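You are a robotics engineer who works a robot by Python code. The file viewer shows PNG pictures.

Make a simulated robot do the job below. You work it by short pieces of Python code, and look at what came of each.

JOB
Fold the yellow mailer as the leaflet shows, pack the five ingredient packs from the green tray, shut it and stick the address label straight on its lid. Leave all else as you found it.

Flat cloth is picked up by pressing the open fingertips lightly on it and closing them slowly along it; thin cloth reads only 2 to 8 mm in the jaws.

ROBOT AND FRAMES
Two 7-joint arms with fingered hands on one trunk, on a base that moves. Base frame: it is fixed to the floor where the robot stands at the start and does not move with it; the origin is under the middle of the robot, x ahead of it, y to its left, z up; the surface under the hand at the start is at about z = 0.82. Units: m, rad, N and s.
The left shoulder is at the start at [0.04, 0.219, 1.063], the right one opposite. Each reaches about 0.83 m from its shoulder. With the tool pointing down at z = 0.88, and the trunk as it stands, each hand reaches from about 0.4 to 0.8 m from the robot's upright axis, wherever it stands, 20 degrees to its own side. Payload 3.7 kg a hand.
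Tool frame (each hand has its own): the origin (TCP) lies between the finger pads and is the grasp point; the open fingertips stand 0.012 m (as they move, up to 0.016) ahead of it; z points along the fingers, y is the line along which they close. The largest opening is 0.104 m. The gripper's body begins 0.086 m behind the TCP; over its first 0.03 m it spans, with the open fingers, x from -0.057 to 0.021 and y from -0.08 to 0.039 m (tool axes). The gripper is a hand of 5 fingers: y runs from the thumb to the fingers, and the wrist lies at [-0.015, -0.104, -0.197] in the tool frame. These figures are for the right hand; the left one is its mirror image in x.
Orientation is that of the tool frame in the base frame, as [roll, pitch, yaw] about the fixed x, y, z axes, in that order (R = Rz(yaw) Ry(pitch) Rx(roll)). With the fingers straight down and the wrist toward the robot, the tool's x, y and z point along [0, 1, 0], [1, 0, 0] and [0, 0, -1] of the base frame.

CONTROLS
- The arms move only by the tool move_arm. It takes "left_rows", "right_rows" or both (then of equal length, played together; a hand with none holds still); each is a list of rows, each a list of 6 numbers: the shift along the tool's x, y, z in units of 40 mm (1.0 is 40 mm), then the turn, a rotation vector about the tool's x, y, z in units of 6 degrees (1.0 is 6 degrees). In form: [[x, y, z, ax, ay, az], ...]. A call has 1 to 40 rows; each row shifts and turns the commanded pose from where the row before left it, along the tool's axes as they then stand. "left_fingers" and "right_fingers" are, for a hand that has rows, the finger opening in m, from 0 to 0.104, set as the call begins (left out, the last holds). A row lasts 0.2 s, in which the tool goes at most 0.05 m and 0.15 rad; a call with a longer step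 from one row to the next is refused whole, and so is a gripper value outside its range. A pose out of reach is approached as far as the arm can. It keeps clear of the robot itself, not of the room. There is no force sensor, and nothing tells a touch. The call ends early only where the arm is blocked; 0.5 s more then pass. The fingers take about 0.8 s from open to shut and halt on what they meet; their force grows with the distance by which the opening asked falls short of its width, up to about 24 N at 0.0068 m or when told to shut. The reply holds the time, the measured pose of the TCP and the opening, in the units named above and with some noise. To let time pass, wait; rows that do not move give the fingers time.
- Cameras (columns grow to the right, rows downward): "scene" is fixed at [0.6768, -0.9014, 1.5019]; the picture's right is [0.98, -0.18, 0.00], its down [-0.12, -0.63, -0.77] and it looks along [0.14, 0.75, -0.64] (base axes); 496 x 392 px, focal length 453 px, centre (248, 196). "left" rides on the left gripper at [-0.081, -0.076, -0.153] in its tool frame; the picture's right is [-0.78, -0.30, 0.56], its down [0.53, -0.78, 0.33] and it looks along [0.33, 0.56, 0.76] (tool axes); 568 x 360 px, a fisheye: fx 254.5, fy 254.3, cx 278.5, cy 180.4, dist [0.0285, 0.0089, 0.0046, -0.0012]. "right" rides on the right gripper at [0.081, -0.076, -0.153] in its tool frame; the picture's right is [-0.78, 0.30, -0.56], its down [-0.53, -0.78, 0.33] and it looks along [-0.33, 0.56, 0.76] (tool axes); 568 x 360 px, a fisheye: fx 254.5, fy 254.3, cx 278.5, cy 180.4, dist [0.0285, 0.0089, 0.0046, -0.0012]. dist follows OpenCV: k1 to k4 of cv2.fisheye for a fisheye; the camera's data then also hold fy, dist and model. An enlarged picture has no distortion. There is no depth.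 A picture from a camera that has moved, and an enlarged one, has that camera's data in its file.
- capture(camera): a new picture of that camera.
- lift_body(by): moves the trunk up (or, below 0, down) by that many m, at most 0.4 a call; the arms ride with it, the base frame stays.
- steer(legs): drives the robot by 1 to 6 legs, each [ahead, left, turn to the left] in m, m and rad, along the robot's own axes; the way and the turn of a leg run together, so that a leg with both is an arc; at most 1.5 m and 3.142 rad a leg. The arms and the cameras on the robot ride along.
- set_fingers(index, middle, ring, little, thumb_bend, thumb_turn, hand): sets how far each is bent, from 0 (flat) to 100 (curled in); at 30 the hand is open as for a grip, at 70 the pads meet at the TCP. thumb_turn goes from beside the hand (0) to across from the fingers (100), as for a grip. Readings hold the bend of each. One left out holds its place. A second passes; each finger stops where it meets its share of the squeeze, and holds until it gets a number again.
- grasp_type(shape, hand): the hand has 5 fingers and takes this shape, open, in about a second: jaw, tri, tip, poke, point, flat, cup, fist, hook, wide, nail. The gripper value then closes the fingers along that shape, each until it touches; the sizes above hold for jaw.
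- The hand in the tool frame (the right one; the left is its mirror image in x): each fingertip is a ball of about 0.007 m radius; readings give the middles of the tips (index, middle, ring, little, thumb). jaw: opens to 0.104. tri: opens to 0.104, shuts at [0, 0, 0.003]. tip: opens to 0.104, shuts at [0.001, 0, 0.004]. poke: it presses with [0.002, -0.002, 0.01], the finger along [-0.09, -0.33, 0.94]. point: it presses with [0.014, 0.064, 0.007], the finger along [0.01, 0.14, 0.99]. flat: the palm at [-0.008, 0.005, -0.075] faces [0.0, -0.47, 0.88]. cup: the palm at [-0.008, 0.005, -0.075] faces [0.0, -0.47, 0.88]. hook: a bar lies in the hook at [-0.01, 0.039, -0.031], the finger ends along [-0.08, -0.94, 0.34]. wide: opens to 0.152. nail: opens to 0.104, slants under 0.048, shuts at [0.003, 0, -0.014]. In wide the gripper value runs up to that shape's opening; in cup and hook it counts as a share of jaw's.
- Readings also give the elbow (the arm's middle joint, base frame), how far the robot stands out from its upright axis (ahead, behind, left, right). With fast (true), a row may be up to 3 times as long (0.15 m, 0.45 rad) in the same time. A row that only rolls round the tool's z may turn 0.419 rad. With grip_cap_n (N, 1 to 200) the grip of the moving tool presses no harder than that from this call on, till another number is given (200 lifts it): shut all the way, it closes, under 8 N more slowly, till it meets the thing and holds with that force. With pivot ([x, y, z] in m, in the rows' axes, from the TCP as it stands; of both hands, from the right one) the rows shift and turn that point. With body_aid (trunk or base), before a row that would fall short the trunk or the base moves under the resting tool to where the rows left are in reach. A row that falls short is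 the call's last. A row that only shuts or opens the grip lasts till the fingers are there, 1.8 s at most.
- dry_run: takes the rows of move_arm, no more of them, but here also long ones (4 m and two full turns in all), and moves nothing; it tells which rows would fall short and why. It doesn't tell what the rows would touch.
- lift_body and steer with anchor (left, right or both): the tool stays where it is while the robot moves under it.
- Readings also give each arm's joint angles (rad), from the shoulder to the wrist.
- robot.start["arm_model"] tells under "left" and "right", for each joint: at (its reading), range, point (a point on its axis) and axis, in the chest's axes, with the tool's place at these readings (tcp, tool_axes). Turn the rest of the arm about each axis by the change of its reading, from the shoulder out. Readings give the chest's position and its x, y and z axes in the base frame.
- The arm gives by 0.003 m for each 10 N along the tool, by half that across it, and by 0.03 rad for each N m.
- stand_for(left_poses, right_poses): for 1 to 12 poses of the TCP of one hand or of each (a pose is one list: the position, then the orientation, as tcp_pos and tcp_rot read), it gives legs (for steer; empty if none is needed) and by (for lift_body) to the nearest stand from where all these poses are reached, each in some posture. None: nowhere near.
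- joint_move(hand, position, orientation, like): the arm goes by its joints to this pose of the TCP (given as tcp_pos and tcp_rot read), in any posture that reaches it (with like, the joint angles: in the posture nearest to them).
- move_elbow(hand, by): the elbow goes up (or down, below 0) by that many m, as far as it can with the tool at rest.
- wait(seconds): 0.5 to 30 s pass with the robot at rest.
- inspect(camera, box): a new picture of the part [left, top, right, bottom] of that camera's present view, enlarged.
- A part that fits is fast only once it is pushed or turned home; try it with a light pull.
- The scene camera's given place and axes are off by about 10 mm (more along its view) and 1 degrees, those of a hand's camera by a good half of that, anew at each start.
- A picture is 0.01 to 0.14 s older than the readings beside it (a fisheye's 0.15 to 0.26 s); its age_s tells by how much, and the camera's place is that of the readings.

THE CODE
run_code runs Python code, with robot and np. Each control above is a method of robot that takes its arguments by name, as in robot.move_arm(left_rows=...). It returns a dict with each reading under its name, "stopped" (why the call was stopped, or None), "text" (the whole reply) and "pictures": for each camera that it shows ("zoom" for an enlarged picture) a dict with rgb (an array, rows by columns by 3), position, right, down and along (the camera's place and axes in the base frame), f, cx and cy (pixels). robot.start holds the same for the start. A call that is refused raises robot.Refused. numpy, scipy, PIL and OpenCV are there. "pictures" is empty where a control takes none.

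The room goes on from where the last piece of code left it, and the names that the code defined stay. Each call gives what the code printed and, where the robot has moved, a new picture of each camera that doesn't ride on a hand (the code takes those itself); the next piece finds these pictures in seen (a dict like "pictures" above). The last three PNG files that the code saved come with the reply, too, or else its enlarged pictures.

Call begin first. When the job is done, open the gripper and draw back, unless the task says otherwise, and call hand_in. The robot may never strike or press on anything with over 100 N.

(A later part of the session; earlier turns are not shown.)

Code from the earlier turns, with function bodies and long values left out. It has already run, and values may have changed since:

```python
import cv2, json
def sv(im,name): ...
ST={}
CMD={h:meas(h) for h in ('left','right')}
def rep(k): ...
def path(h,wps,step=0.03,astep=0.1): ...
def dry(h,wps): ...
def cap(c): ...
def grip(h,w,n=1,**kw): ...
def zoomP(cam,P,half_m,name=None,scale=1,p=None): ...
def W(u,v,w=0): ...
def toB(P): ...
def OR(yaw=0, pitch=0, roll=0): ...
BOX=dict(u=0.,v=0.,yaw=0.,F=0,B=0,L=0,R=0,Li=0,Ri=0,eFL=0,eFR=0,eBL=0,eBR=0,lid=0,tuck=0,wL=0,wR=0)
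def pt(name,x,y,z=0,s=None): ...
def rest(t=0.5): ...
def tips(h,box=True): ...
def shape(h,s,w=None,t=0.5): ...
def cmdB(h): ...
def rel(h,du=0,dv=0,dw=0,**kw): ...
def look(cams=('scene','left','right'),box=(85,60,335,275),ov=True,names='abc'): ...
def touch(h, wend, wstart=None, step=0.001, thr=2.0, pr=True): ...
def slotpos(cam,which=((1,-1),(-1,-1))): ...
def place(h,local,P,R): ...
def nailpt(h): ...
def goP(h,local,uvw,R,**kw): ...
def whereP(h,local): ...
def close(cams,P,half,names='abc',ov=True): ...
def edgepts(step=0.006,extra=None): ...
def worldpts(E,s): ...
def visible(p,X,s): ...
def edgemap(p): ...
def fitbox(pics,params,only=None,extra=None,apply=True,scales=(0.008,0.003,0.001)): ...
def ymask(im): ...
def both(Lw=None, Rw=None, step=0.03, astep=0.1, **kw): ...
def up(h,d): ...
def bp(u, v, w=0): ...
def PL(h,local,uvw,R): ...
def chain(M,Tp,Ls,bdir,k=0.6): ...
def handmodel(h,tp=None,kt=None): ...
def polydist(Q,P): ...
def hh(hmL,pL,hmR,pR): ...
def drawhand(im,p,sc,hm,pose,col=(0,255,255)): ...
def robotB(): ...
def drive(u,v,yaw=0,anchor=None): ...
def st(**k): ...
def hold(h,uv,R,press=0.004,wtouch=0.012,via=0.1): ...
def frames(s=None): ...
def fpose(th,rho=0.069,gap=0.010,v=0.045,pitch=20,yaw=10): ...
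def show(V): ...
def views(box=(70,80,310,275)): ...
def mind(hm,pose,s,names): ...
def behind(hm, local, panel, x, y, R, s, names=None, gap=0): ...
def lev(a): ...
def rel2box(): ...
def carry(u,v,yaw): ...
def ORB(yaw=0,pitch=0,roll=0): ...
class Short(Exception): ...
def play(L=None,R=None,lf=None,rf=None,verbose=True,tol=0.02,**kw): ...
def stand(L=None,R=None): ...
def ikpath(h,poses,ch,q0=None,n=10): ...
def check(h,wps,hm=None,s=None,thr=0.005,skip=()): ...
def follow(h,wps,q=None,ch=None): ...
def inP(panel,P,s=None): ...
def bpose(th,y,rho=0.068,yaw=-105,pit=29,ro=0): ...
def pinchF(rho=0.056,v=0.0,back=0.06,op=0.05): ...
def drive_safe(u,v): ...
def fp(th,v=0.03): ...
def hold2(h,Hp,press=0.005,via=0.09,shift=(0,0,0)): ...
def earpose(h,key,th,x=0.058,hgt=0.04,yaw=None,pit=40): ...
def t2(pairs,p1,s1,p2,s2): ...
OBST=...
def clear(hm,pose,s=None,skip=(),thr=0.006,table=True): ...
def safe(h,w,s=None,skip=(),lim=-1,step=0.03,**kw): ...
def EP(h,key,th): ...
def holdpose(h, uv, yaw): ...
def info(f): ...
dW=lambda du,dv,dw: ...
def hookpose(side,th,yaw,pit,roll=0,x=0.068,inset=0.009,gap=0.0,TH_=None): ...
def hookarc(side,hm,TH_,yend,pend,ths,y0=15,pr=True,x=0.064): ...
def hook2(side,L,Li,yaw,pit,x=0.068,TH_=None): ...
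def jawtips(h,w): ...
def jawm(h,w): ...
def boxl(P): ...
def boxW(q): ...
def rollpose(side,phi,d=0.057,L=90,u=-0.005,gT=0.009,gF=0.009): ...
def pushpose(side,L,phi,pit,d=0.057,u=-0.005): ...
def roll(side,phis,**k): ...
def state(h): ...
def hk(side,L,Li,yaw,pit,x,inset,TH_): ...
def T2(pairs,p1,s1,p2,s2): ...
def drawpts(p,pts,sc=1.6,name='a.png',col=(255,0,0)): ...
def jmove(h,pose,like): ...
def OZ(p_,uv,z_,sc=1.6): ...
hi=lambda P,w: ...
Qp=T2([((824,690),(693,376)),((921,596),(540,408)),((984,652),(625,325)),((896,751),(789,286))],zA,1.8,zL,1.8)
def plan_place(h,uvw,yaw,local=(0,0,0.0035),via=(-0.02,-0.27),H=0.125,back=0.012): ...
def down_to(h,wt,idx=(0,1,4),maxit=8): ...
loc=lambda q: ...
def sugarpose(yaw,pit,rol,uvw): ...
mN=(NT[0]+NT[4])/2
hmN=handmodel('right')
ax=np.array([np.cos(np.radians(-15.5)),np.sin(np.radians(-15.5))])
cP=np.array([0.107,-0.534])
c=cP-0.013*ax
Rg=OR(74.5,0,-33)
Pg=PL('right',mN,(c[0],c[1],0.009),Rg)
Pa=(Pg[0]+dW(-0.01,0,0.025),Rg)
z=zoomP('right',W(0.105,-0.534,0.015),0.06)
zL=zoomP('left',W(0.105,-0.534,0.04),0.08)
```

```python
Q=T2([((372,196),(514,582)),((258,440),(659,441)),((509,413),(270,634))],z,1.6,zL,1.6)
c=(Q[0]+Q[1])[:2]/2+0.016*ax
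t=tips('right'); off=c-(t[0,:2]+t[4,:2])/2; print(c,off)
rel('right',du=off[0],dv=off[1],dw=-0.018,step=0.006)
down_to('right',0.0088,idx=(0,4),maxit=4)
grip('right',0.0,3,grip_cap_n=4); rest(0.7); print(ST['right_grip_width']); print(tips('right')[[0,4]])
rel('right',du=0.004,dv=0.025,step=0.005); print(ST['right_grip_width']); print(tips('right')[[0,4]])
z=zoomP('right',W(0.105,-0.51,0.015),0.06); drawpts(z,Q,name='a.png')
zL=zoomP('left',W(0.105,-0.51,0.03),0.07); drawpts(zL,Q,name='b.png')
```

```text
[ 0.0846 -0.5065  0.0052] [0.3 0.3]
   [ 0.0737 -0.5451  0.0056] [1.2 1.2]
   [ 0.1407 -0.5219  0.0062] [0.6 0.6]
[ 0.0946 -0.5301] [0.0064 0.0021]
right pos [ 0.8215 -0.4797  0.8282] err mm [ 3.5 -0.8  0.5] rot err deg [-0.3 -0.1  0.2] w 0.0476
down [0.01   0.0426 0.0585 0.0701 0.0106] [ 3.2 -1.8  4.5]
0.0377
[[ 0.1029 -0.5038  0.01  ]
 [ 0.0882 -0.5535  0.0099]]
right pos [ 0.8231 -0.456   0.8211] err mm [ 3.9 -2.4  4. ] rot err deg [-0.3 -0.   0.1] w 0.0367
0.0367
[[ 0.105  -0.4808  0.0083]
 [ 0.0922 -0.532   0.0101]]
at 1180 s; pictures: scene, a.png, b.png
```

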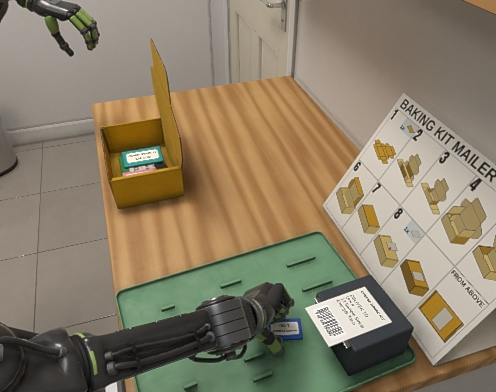

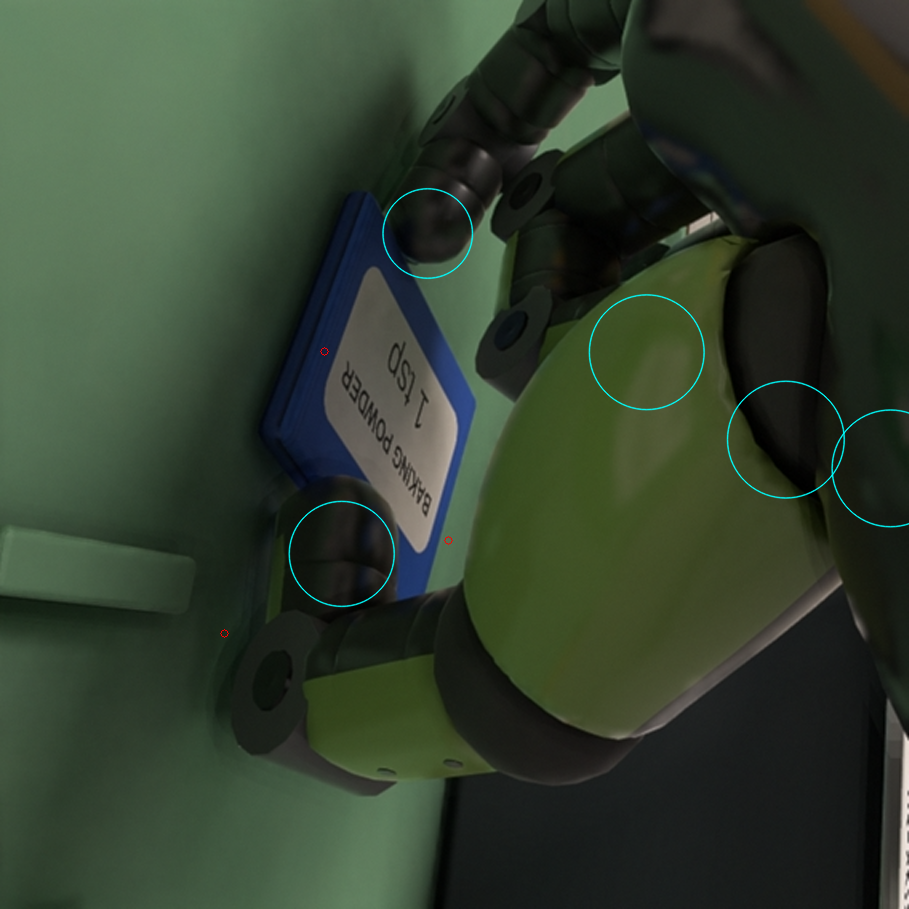

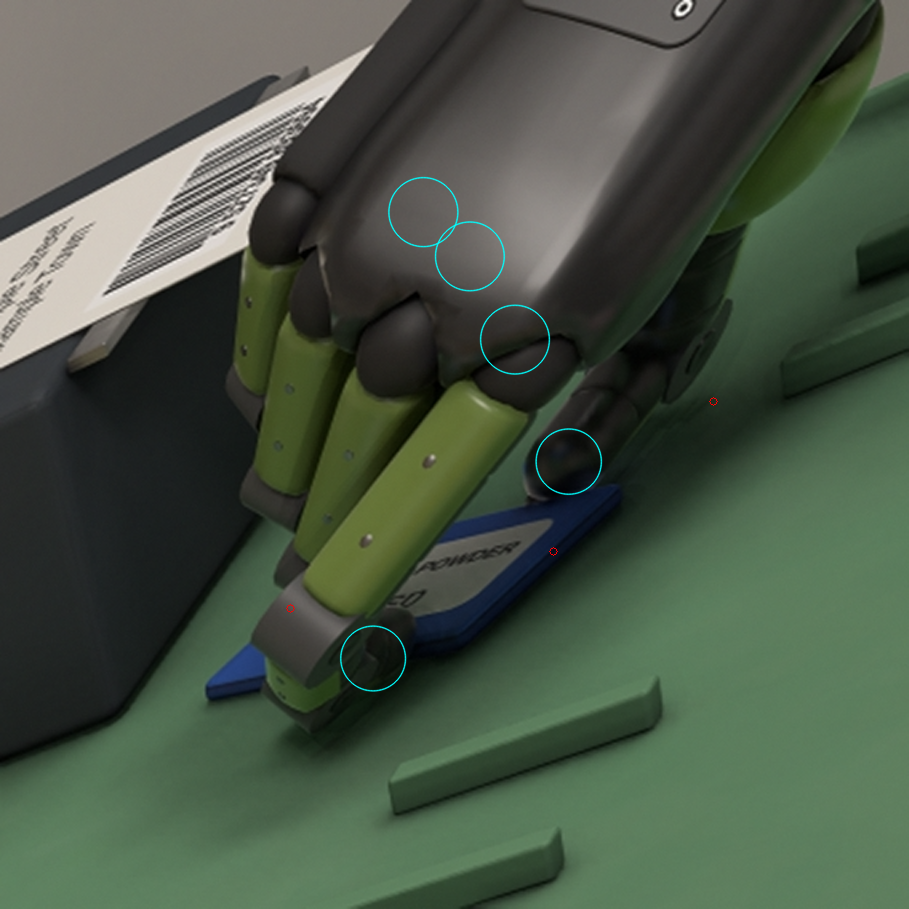

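```python
for yaw in [74,55,45]:
    print(yaw,dry('right',[PL('right',mN,(0.12,-0.425,0.04),OR(yaw,0,0)),PL('right',mN,(0.12,-0.425,0.006),OR(yaw,0,0))])[:120].split('\n')[0])
p,R=CMD['right']; Pm_=p+R@mN+[0,0,0.0015]
w=[place('right',mN,Pm_+dW(0.012,0.035,0),OR(70,0,-33)),place('right',mN,Pm_+dW(0.016,0.09,0),OR(50,0,-33))]
print(dry('right',w)[:100]); print({k:v for k,v in check('right',w,thr=0.015).items() if 'tray' not in k and 'table' not in k})
play(R=path('right',w,0.006,0.04)); print(ST['right_grip_width']); print(tips('right')[[0,4]])
grip('right',0.048,3); rest(0.5)
rel('right',dw=0.025)
t=tips('right'); c=(t[0]+t[4])/2
safe('right',[PL('right',mN,(c[0]+0.008,c[1]-0.008,0.035),OR(50,0,0))]); rest(0.5)
z=zoomP('right',W(c[0],c[1],0.015),0.06); drawpts(z,Q,name='a.png')
zL=zoomP('left',W(c[0],c[1],0.015),0.06); drawpts(zL,Q,name='b.png')
```

```text
74 every row is in reach
55 every row is in reach
45 every row is in reach
every row is in reach
right fingertips at the last pose, as now bent (base frame): [[0.832, -0.341, 
{}
right pos [ 0.8277 -0.3677  0.8222] err mm [ 3.6 -1.8  3.6] rot err deg [-0.3 -0.2  0.3] w 0.0366
0.0366
[[ 0.1306 -0.3951  0.0094]
 [ 0.098  -0.4356  0.0119]]
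right pos [ 0.827  -0.3671  0.8449] err mm [ 2.9 -1.2  1.3] rot err deg [-0.3 -0.1  0.5] w 0.0483
right pos [ 0.8321 -0.3701  0.8462] err mm [2.9 0.7 2.4] rot err deg [-0.3  0.1  0.4] w 0.0478
at 1189 s; pictures: scene, a.png, b.png
```

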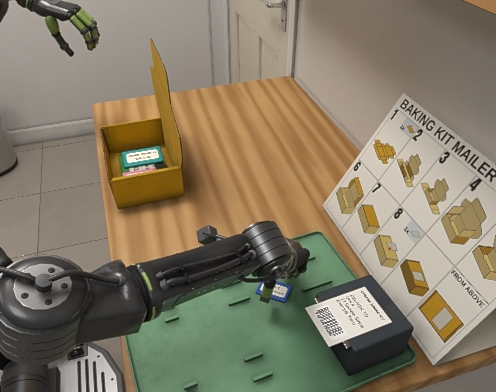

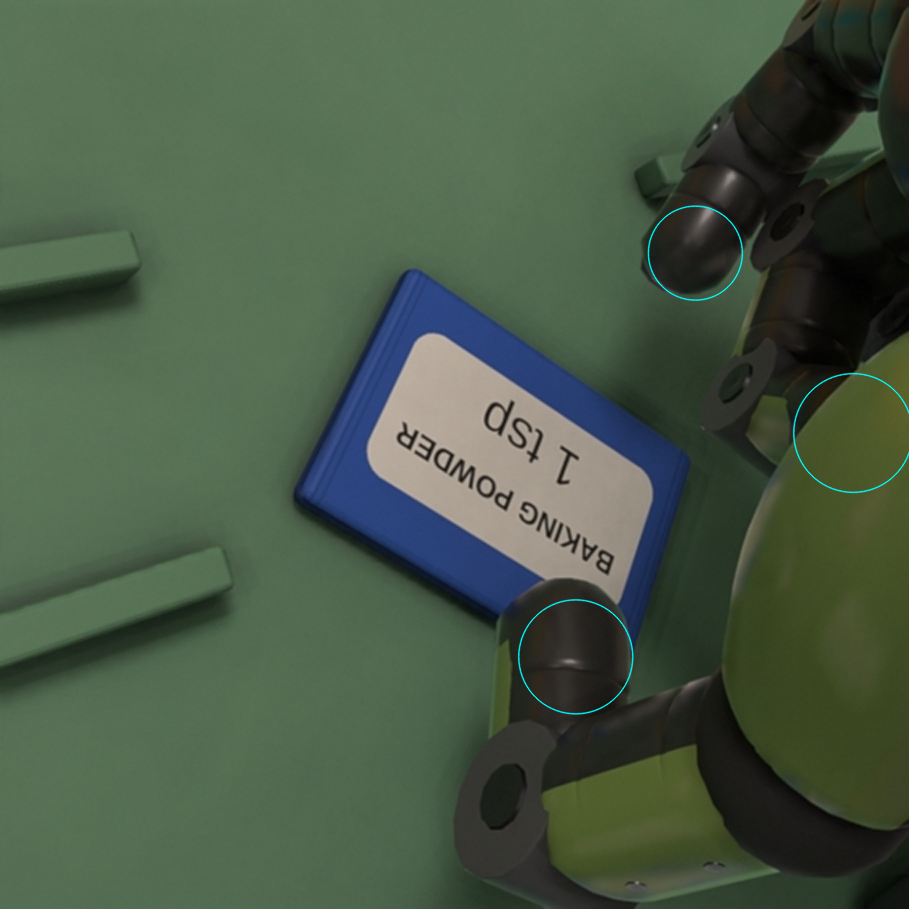

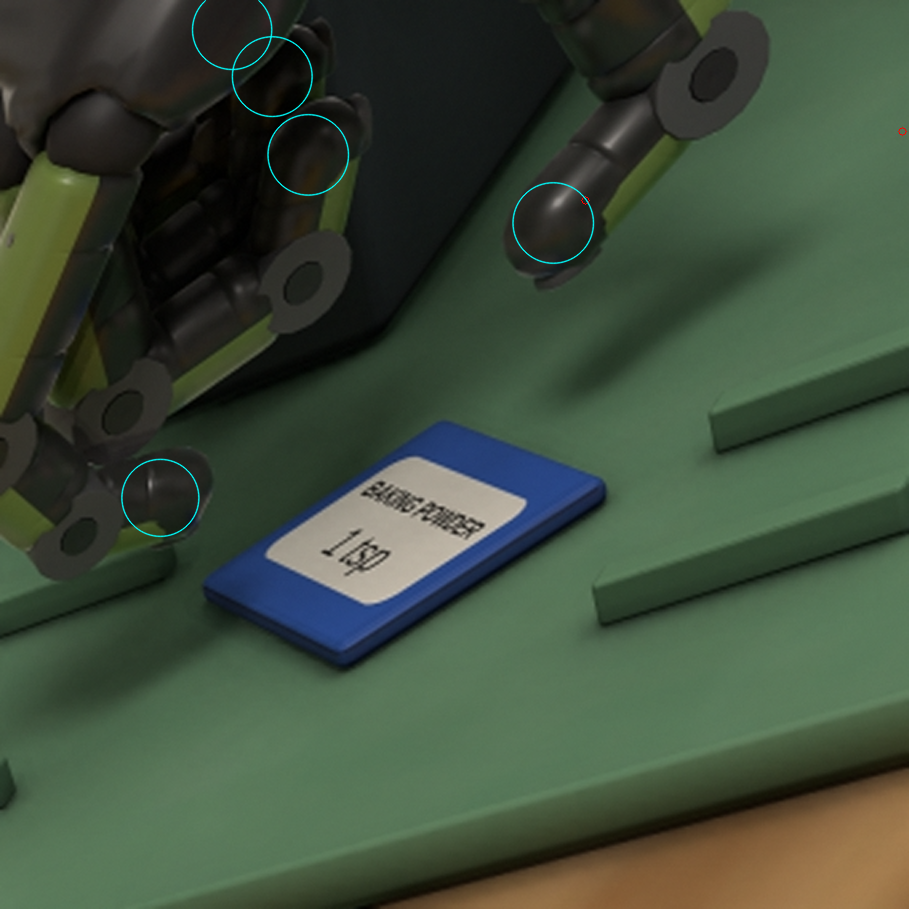

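```python
Q=T2([((414,270),(343,654)),((299,493),(603,482)),((689,459),(205,584))],z,1.6,zL,1.6)
c=(Q[1]+Q[2])[:2]/2; d=Q[0]-Q[1]; yawp=np.degrees(np.arctan2(d[1],d[0])); d2=Q[2]-Q[0]; yawp2=np.degrees(np.arctan2(d2[1],d2[0]))+90; print(c,yawp,yawp2)
t=tips('right'); off=c-(t[0,:2]+t[4,:2])/2; print(off)
p,R=CMD['right']; Pm_=p+R@mN
play(R=path('right',[place('right',mN,Pm_+dW(off[0],off[1],-0.02),OR((yawp+yawp2)/2,0,0))],0.006))
down_to('right',0.008,idx=(0,4),maxit=4)
grip('right',0.0,3,grip_cap_n=5); rest(0.5); print(ST['right_grip_width']); print(tips('right')[[0,4]])
rel('right',dw=0.024,step=0.008); rest(1.0); print(ST['right_grip_width']); print(tips('right')[[0,4]])
z=zoomP('right',W(c[0],c[1],0.025),0.06); drawpts(z,Q,name='a.png')
zL=zoomP('left',W(c[0],c[1],0.025),0.06); drawpts(zL,Q,name='b.png')
```

```text
[ 0.1155 -0.388   0.0058] [0.4 0.4]
   [ 0.0886 -0.4181  0.0064] [0.1 0.1]
   [ 0.1591 -0.4259  0.0061] [0.2 0.2]
[ 0.1238 -0.422 ] 48.08183862894473 48.984558669348196
[-0.0009  0.0013]
right pos [ 0.8305 -0.3703  0.8252] err mm [ 2.4 -0.7  1.4] rot err deg [-0.3  0.1  0.5] w 0.0478
down [0.0092 0.0419 0.0507 0.0579 0.0091] [ 2.7 -0.4  5. ]
0.0374
[[ 0.1403 -0.4024  0.0073]
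 [ 0.1053 -0.4421  0.0079]]
right pos [ 0.8304 -0.3692  0.8373] err mm [2.3 0.4 0.1] rot err deg [-0.5  0.1  0.5] w 0.0369
0.0369
[[ 0.1385 -0.4014  0.0278]
 [ 0.1049 -0.4414  0.0292]]
at 1198 s; pictures: scene, a.png, b.png
```

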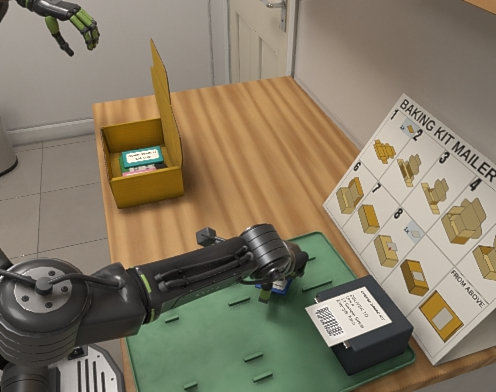

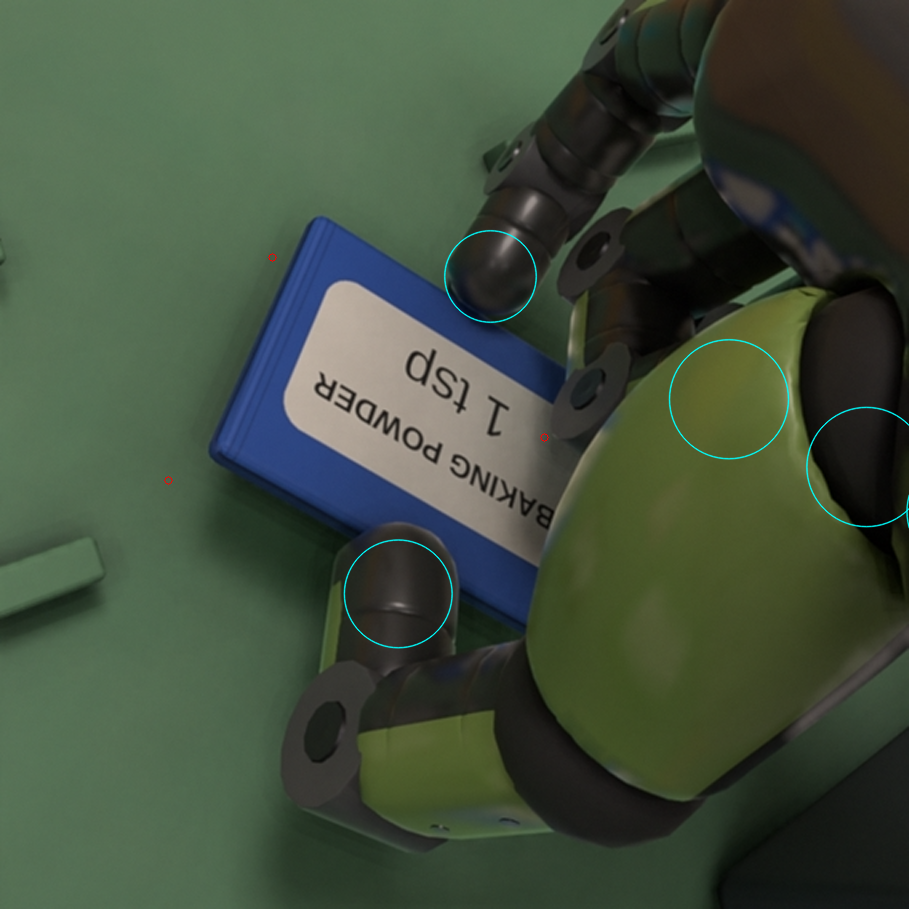

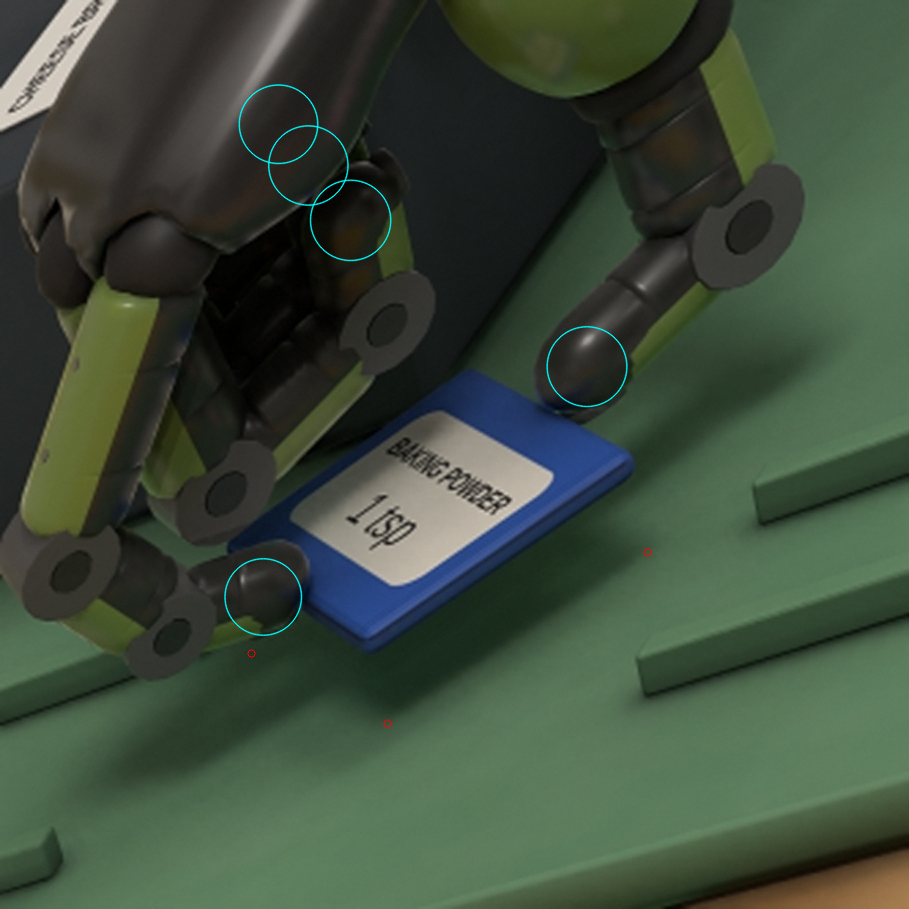

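```python
w=[hi(CMD['right'],0.04),PL('right',mN,(-0.02,-0.28,0.06),OR(70,0,0)),PL('right',mN,(-0.055,-0.22,0.115),OR(80,0,0))]+plan_place('right',(-0.003,0.033,0.036),88,local=mN,H=0.105,back=0.005)[1:]
print(check('right',w),dry('right',w)[:100])
play(R=path('right',w[:2],0.015,0.06)); print(ST['right_grip_width'])
if ST['right_grip_width']>0.03:
    play(R=path('right',w[2:],0.015,0.06)); print(ST['right_grip_width'],tips('right')[[0,4]])
    look(cams=('right',),names='a')
    if ST['right_grip_width']>0.03:
        grip('right',0.048,3); rest(0.7)
        play(R=path('right',[hi(CMD['right'],0.05),w[-3]],0.01))
        safe('right',[PL('right',(0,0,0),(-0.075,-0.10,0.15),OR(60,-5,0))],step=0.02)
z=zoomP('right',boxW((0,0,0.02)),0.13); sv(cv2.resize(z['rgb'],None,fx=1.8,fy=1.8,interpolation=cv2.INTER_CUBIC),'b.png')
```

```text
{} every row is in reach
right fingertips at the last pose, as now bent (base frame): [[0.593, 0.118, 0
right pos [ 0.6758 -0.2447  0.8695] err mm [ 2.9 -1.4  0.7] rot err deg [-0.   0.  -0.1] w 0.0365
0.0365
right pos [0.597  0.0936 0.8443] err mm [-0.4 -1.2 -0.5] rot err deg [-0.3  0.1  0.4] w 0.0365
0.0365 [[-0.0587  0.0888  0.0347]
 [-0.06    0.0365  0.0364]]
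right pos [0.5939 0.0923 0.9246] err mm [ 1.4 -1.9 -3.2] rot err deg [-0.3  0.   0.4] w 0.0477
right pos [ 0.5982 -0.073   0.9718] err mm [ 1.2 -2.1 -1. ] rot err deg [-0.1 -0.1  0.3] w 0.0477
at 1216 s; pictures: scene, a.png, b.png
```

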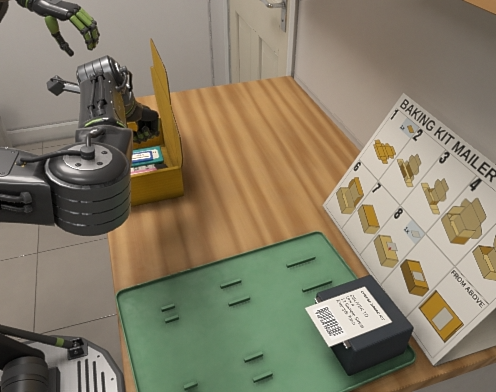

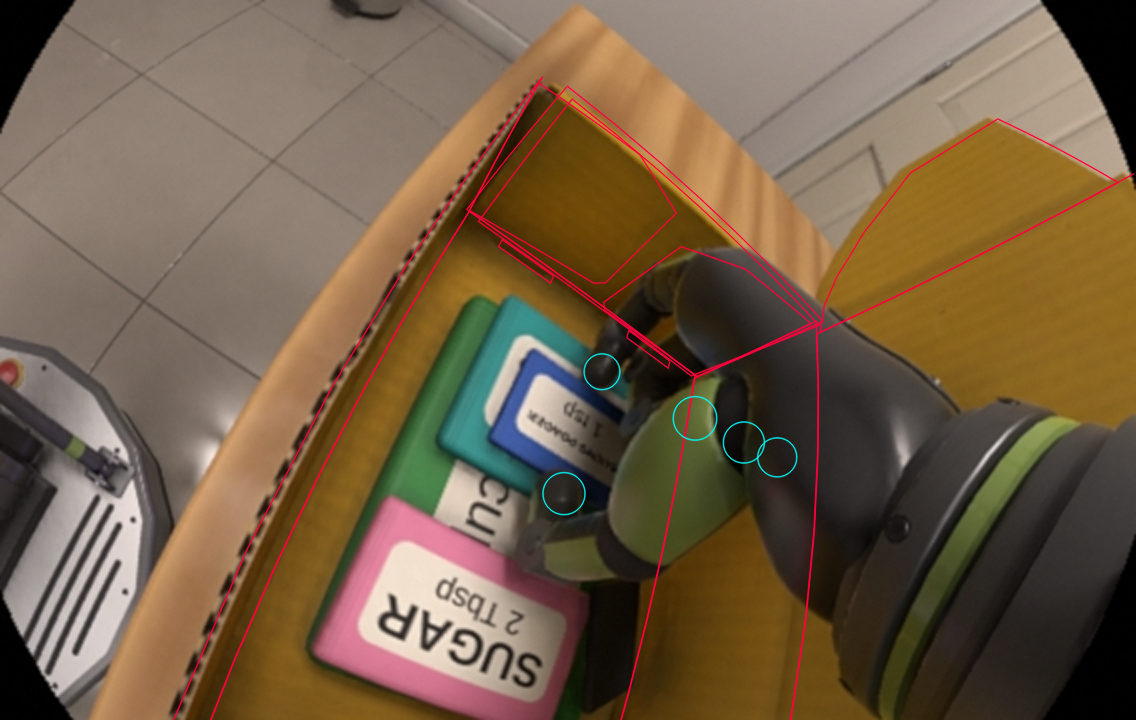

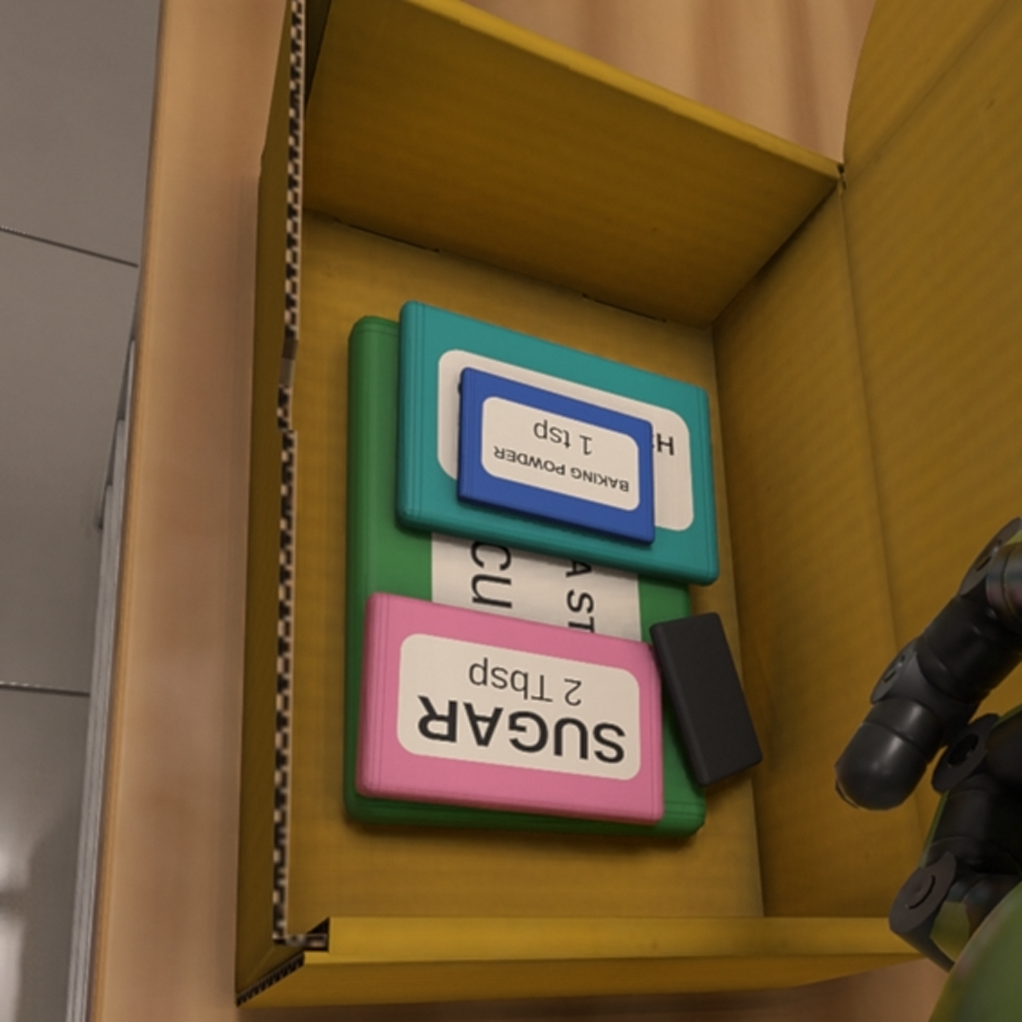

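```python
safe('right',[PL('right',(0,0,0),(-0.09,-0.27,0.16),OR(50,5,0)),PL('right',(0,0,0),(-0.11,-0.45,0.2),OR(20,15,0))],step=0.025)
shape('right','jaw',0.08,0.5); grip('right',0.08,1,grip_cap_n=200)
shape('left','point',None,1.0)
drive_safe(-0.51,0.09)
print(cmdB('left'),cmdB('right'))
pics=[cap('left'),cap('scene'),cap('right')]
fitbox(pics,['u','v','yaw','B','lid'],only=['base','F','B','lid','tuck','wL','wR','L','R'],scales=(0.003,0.001))
hmPL=handmodel('left'); PTL=np.array(ST['left_fingertips'])[0].copy(); print(PTL)
hmJR=handmodel('right'); FR_=np.array(ST['right_fingertips'])[1].copy(); print(FR_)
look()
```

```text
right pos [ 0.6052 -0.4233  1.0226] err mm [ 4.1 -0.6 -0.2] rot err deg [-0.1 -0.2  0.4] w 0.0477
drive None [-0.5089  0.0882] -0.36522661035049797
[-0.1762  0.5523  0.2438] [-0.1344 -0.1688  0.1994]
{'u': -0.0527, 'v': 0.0292, 'yaw': 0.7, 'B': 92.1, 'lid': -0.6} inliers<1.5mm 0.36 of 553
[-0.0146  0.0617  0.0008]
[-0.011   0.0472  0.0044]
at 1228 s; pictures: scene, a.png, b.png, c.png
```

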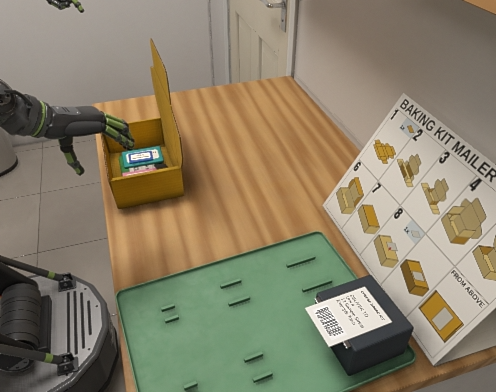

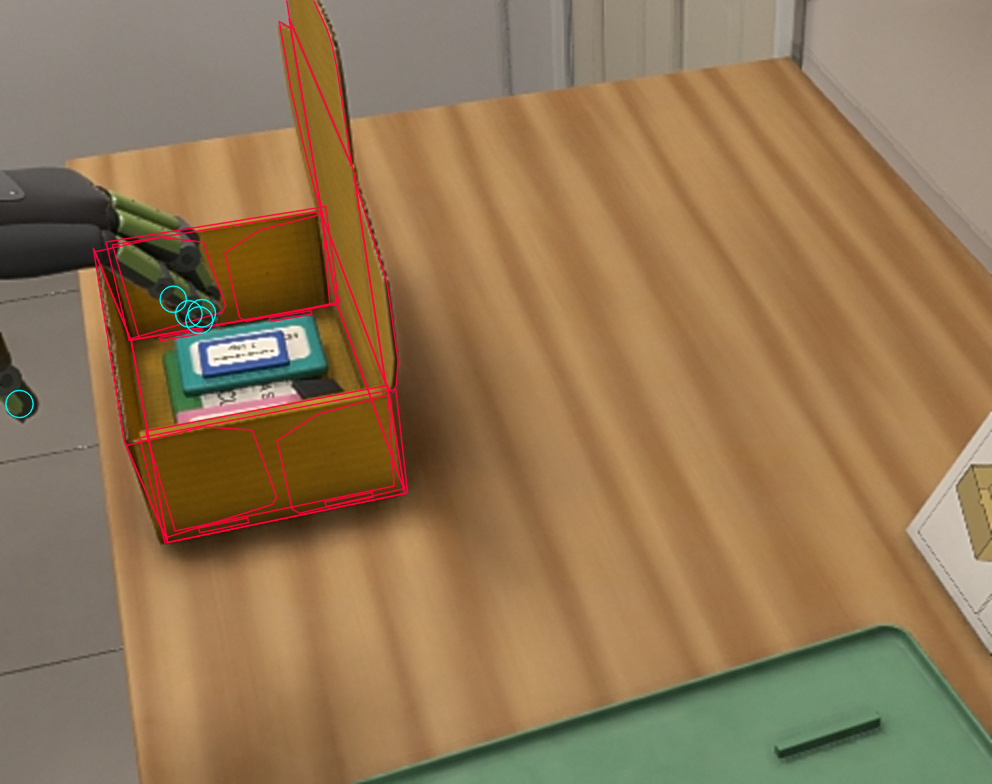

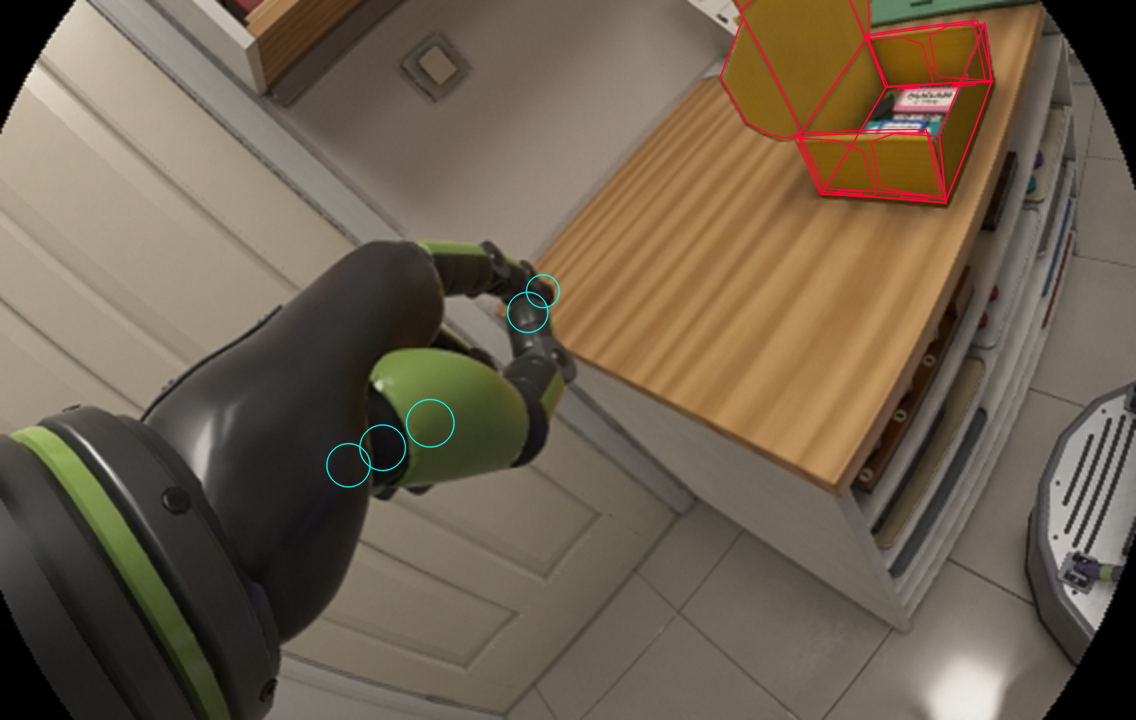

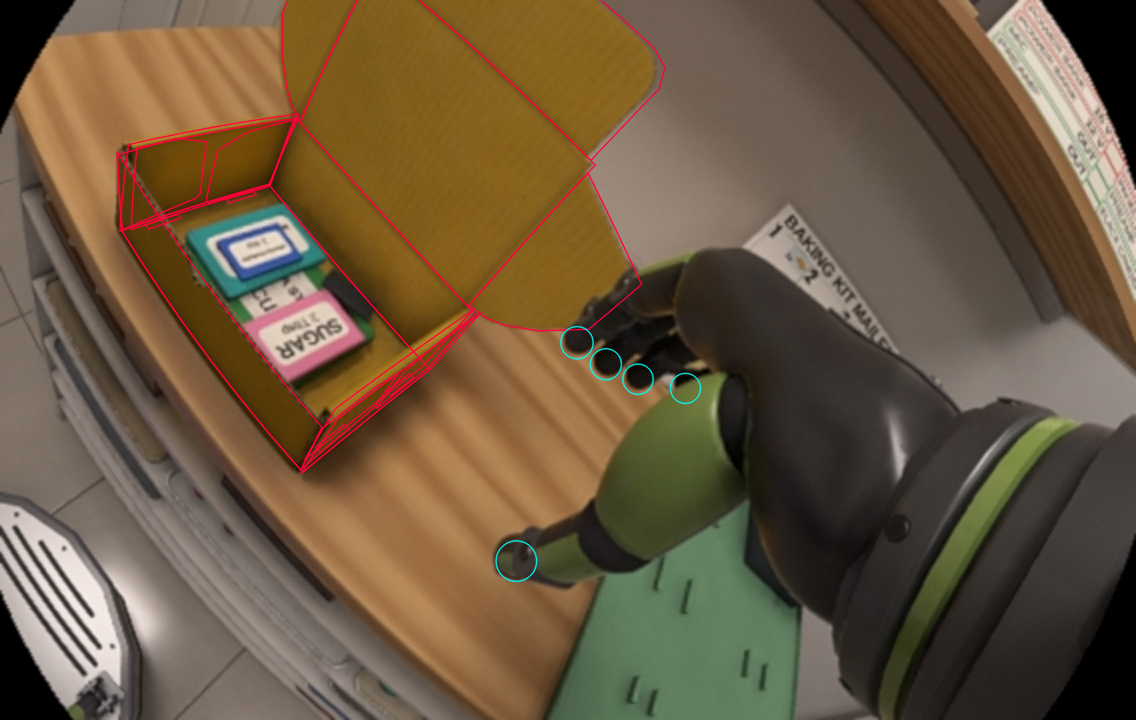

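```python
BOX.update(u=-0.0535,v=0.030,yaw=0.6,B=91.8,lid=-0.3)
print(boxl(pt('lid',0.12,0.09,0.01)).round(3),boxl(pt('tuck',0.05,0.09,0.01)).round(3),boxl(pt('wL',0.05,-0.07,0.01)).round(3),boxl(pt('wR',0.05,0.07,0.01)).round(3))
def supp(yaw,pit,x=0.125,y=0.093,gap=0.009): return place('left',PTL,pt('lid',x,y,gap),ORB(yaw,pit,0))
def tuckpose(t,pit,y=0.03,b=0.058,lid=None,yaw=0,g=0.009):
    s=st(tuck=t) if lid is None else st(tuck=t,lid=lid)
    return place('right',FR_,pt('tuck',b,y,-g,s),ORB(yaw,pit,0)),s
for yaw,pit in [(-60,55),(-55,65),(-65,65)]:
    S_=supp(yaw,pit); print(yaw,pit,[clear(hmPL,S_,st(tuck=t),thr=0.006) for t in (0,100)],dry('left',[S_])[:150].split('\n')[0])
S_=supp(-60,62)
ws=[]
for t,pit in [(-15,8),(0,8),(20,12),(40,18),(60,24),(80,30),(102,35)]:
    po,s=tuckpose(t,pit); ws.append(po); print(t,clear(hmJR,po,s if t>=0 else None,thr=0.005),hh(hmPL,S_,hmJR,po))
print(dry('right',[hi(CMD['right'],0.33),hi(ws[0],0.34)]+ws)[:300])
```

```text
[0.061 0.09  0.202] [0.059 0.09  0.282] [0.062 0.16  0.152] [ 0.062 -0.16   0.152]
-60 55 [{'index3-lid': 2.0, 'middle1-wL': 3.4, 'middle2-wL': 4.1, 'little2-wL': -8.7, 'ring2-wL': -5.2, 'little1-wL': -8.1, 'little3-wL': 3.7, 'ring1-wL': -5.9}, {'index3-lid': 2.0, 'index2-tuck': 4.0, 'middle1-wL': 3.4, 'middle2-wL': 4.1, 'little2-wL': -8.7, 'ring2-wL': -5.2, 'little1-wL': -8.1, 'little3-wL': 3.7, 'ring1-wL': -5.9}] every row is in reach
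-55 65 [{'index3-lid': 2.0, 'ring1-wL': -2.0, 'little2-wL': -6.2, 'little1-wL': -6.9, 'ring2-wL': -1.3}, {'index3-lid': 2.0, 'ring1-wL': -2.0, 'little2-wL': -6.2, 'little1-wL': -6.9, 'ring2-wL': -1.3}] every row is in reach
-65 65 [{'index3-lid': 2.0, 'middle1-wL': -2.6, 'middle2-wL': -1.9, 'ring3-wL': -0.4, 'little2-wL': -6.1, 'ring2-wL': -8.1, 'palm-wL': 2.1, 'little1-wL': -0.8, 'little3-wL': -5.3, 'ring1-wL': -9.4}, {'index3-lid': 2.0, 'middle1-wL': -2.6, 'middle2-wL': -1.9, 'ring3-wL': -0.4, 'little2-wL': -6.1, 'ring2-wL': -8.1, 'palm-wL': 2.1, 'little1-wL': -0.8, 'little3-wL': -5.3, 'ring1-wL': -9.4}] every row is in reach
-15 {} (83, 'index3', 'index3')
0 {'ring3-tuck': -0.4, 'ring2-tuck': 3.7, 'middle3-tuck': -0.0, 'little3-tuck': -2.0, 'index2-tuck': 0.9, 'index3-tuck': -0.3} (83, 'index3', 'index3')
20 {'middle3-tuck': -0.0, 'ring3-tuck': 0.9, 'index3-tuck': -0.1, 'little3-tuck': 3.2} (81, 'index3', 'index3')
40 {'middle3-tuck': 0.0, 'ring3-tuck': 1.9, 'index3-tuck': 0.1} (77, 'index2', 'index3')
60 {'middle3-tuck': -0.0, 'ring3-tuck': 2.9, 'index3-tuck': 0.3} (71, 'index2', 'index3')
80 {'middle3-tuck': 0.0, 'ring3-tuck': 3.7, 'index3-tuck': 0.4} (65, 'index3', 'index3')
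102 {'middle3-tuck': -0.0, 'ring3-tuck': 4.3, 'index3-tuck': 0.6} (57, 'index3', 'index3')
every row is in reach
right fingertips at the last pose, as now bent (base frame): [[0.61, 0.108, 1.05], [0.612, 0.091, 1.05], [0.613, 0.075, 1.054], [0.606, 0.058, 1.067], [0.532, 0.093, 0.996]]
at 1228 s; pictures: scene
```

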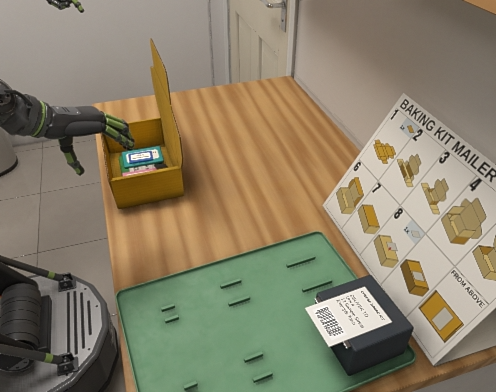

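```python
for yaw in (-45,-38,-30):
  for pit in (55,65,72):
    for x in (0.125,0.12):
        S_=supp(yaw,pit,x=x,y=0.096); c=clear(hmPL,S_,st(tuck=104),thr=0.012); c.pop('index3-lid',0)
        k=min(c,key=c.get) if c else None
        print(yaw,pit,x,k,c.get(k),min(hh(hmPL,S_,hmJR,po)[0] for po in ws),dry('left',[S_])[:100].split('\n')[0])
```

```text
-45 55 0.125 index2-tuck 1.7 58 every row is in reach
-45 55 0.12 index2-tuck 5.7 59 every row is in reach
-45 65 0.125 index2-tuck 5.2 59 every row is in reach
-45 65 0.12 little1-wL 7.5 60 every row is in reach
-45 72 0.125 little1-wL 5.2 59 every row is in reach
-45 72 0.12 little1-wL 5.2 61 every row is in reach
-38 55 0.125 index2-tuck 0.1 57 every row is in reach
-38 55 0.12 index2-tuck 3.7 58 every row is in reach
-38 65 0.125 index2-tuck 3.7 57 every row is in reach
-38 65 0.12 index2-tuck 7.9 59 every row is in reach
-38 72 0.125 index2-tuck 6.3 58 every row is in reach
-38 72 0.12 index3-wL 9.2 59 every row is in reach
-30 55 0.125 index2-tuck -2.3 55 every row is in reach
-30 55 0.12 index2-tuck 1.0 56 every row is in reach
-30 65 0.125 index2-tuck 1.5 55 every row is in reach
-30 65 0.12 index1-tuck 5.2 57 every row is in reach
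-30 72 0.125 index2-tuck 4.5 56 every row is in reach
-30 72 0.12 index1-tuck 8.7 57 every row is in reach
at 1228 s; pictures: scene
```

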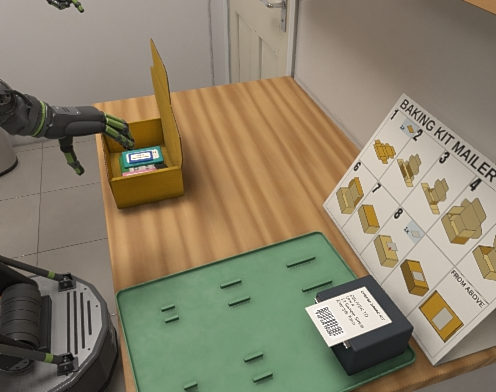

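```python
S_=supp(-38,68,x=0.121,y=0.095,gap=0.0095)
pre=(S_[0]+dW(-0.06,0.03,0),S_[1])
safe('left',[pre],step=0.025); safe('left',[S_],step=0.008)
po,s=tuckpose(0,8,y=0.05,g=0.022)
safe('right',[hi(CMD['right'],0.33),hi(po,0.345),po],step=0.02)
rest(0.5)
print(inP('lid',W(*tips('left')[0])),inP('tuck',W(*tips('right')[1])))
look(box=(40,0,290,220))
```

```text
left pos [0.5752 0.2101 0.9689] err mm [-2.1 -0.2  0.3] rot err deg [ 0.   0.  -0.2] w 0.0962
near: {'index3-lid': 2.5}
left pos [0.6394 0.187  0.9679] err mm [-0.8 -0.2 -0.7] rot err deg [ 0.   0.  -0.1] w 0.0962
right pos [0.6416 0.1275 1.1123] err mm [2.3 1.1 1.2] rot err deg [-0.  0. -0.] w 0.0797
[0.1219 0.0965 0.0094] [ 0.0593  0.0507 -0.0244]
at 1241 s; pictures: scene, a.png, b.png, c.png
```

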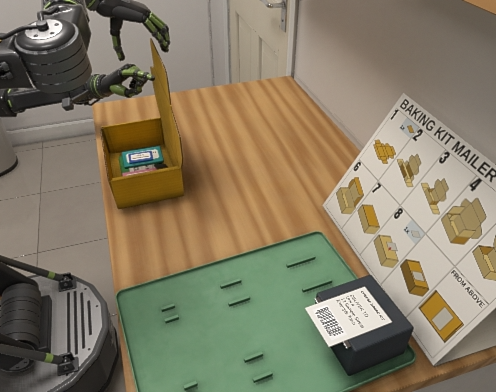

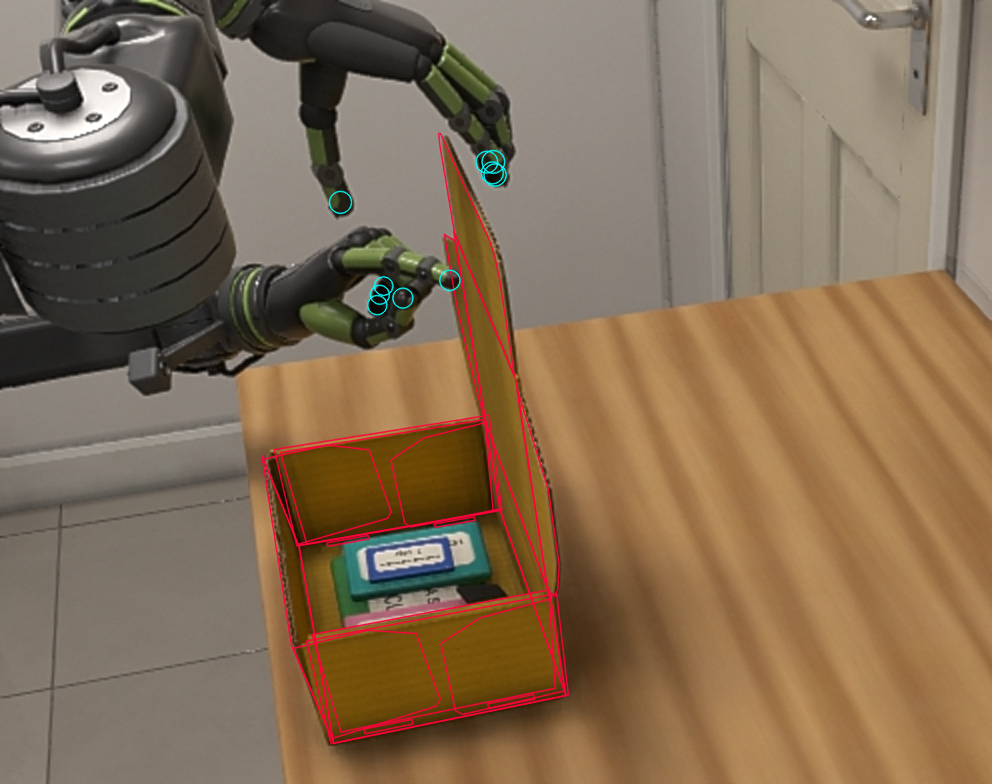

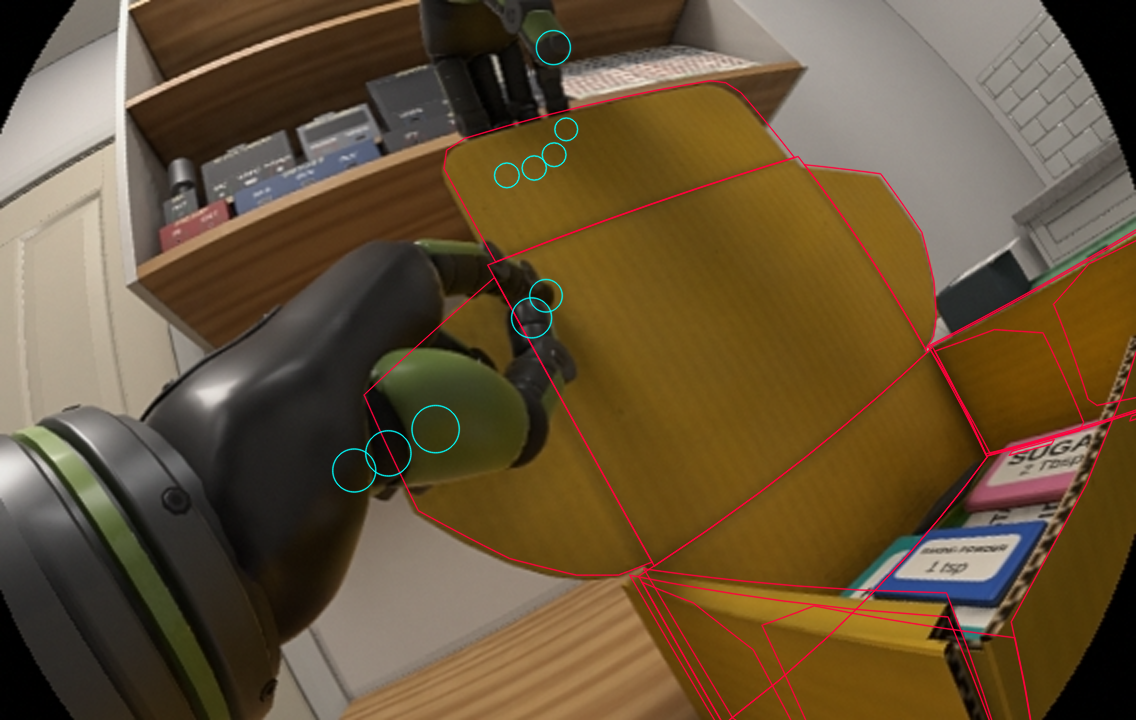

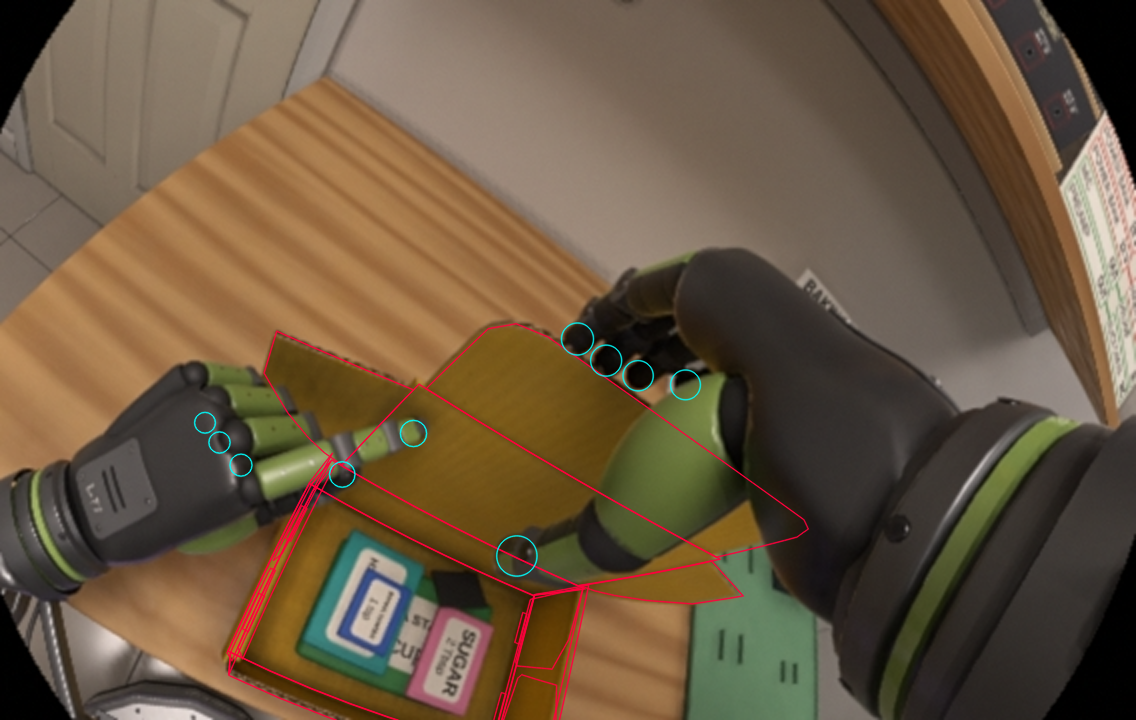

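```python
PIT=lambda t: np.interp(t,[0,20,40,60,80,102],[8,12,18,24,30,35])
ws=[tuckpose(t,PIT(t),y=0.05)[0] for t in [0,7,14,21,28,35]]
play(R=path('right',ws,0.005)); rest(0.5); rep('left')
BOX['tuck']=30
ONLY=['base','F','B','lid','tuck','wL','wR','L','R']
pics=[cap('left'),cap('scene'),cap('right')]
fitbox(pics,['u','v','yaw','lid','tuck'],only=ONLY,scales=(0.006,0.003,0.001))
print(inP('lid',W(*tips('left')[0])),inP('tuck',W(*tips('right')[1])))
look(box=(40,0,290,220))
```

```text
right pos [0.5951 0.1206 1.0991] err mm [ 2.4 -0.1  1.6] rot err deg [-0.  0. -0.] w 0.0797
left pos [0.6396 0.1886 0.9676] err mm [-0.6  1.4 -1. ] rot err deg [ 0.2 -0.  -0.4] w 0.0
{'u': -0.0414, 'v': 0.0322, 'yaw': -5.6, 'lid': 11.1, 'tuck': 4.5} inliers<1.5mm 0.39 of 638
[0.1241 0.0989 0.0077] [ 0.0577  0.051  -0.005 ]
at 1245 s; pictures: scene, a.png, b.png, c.png
```

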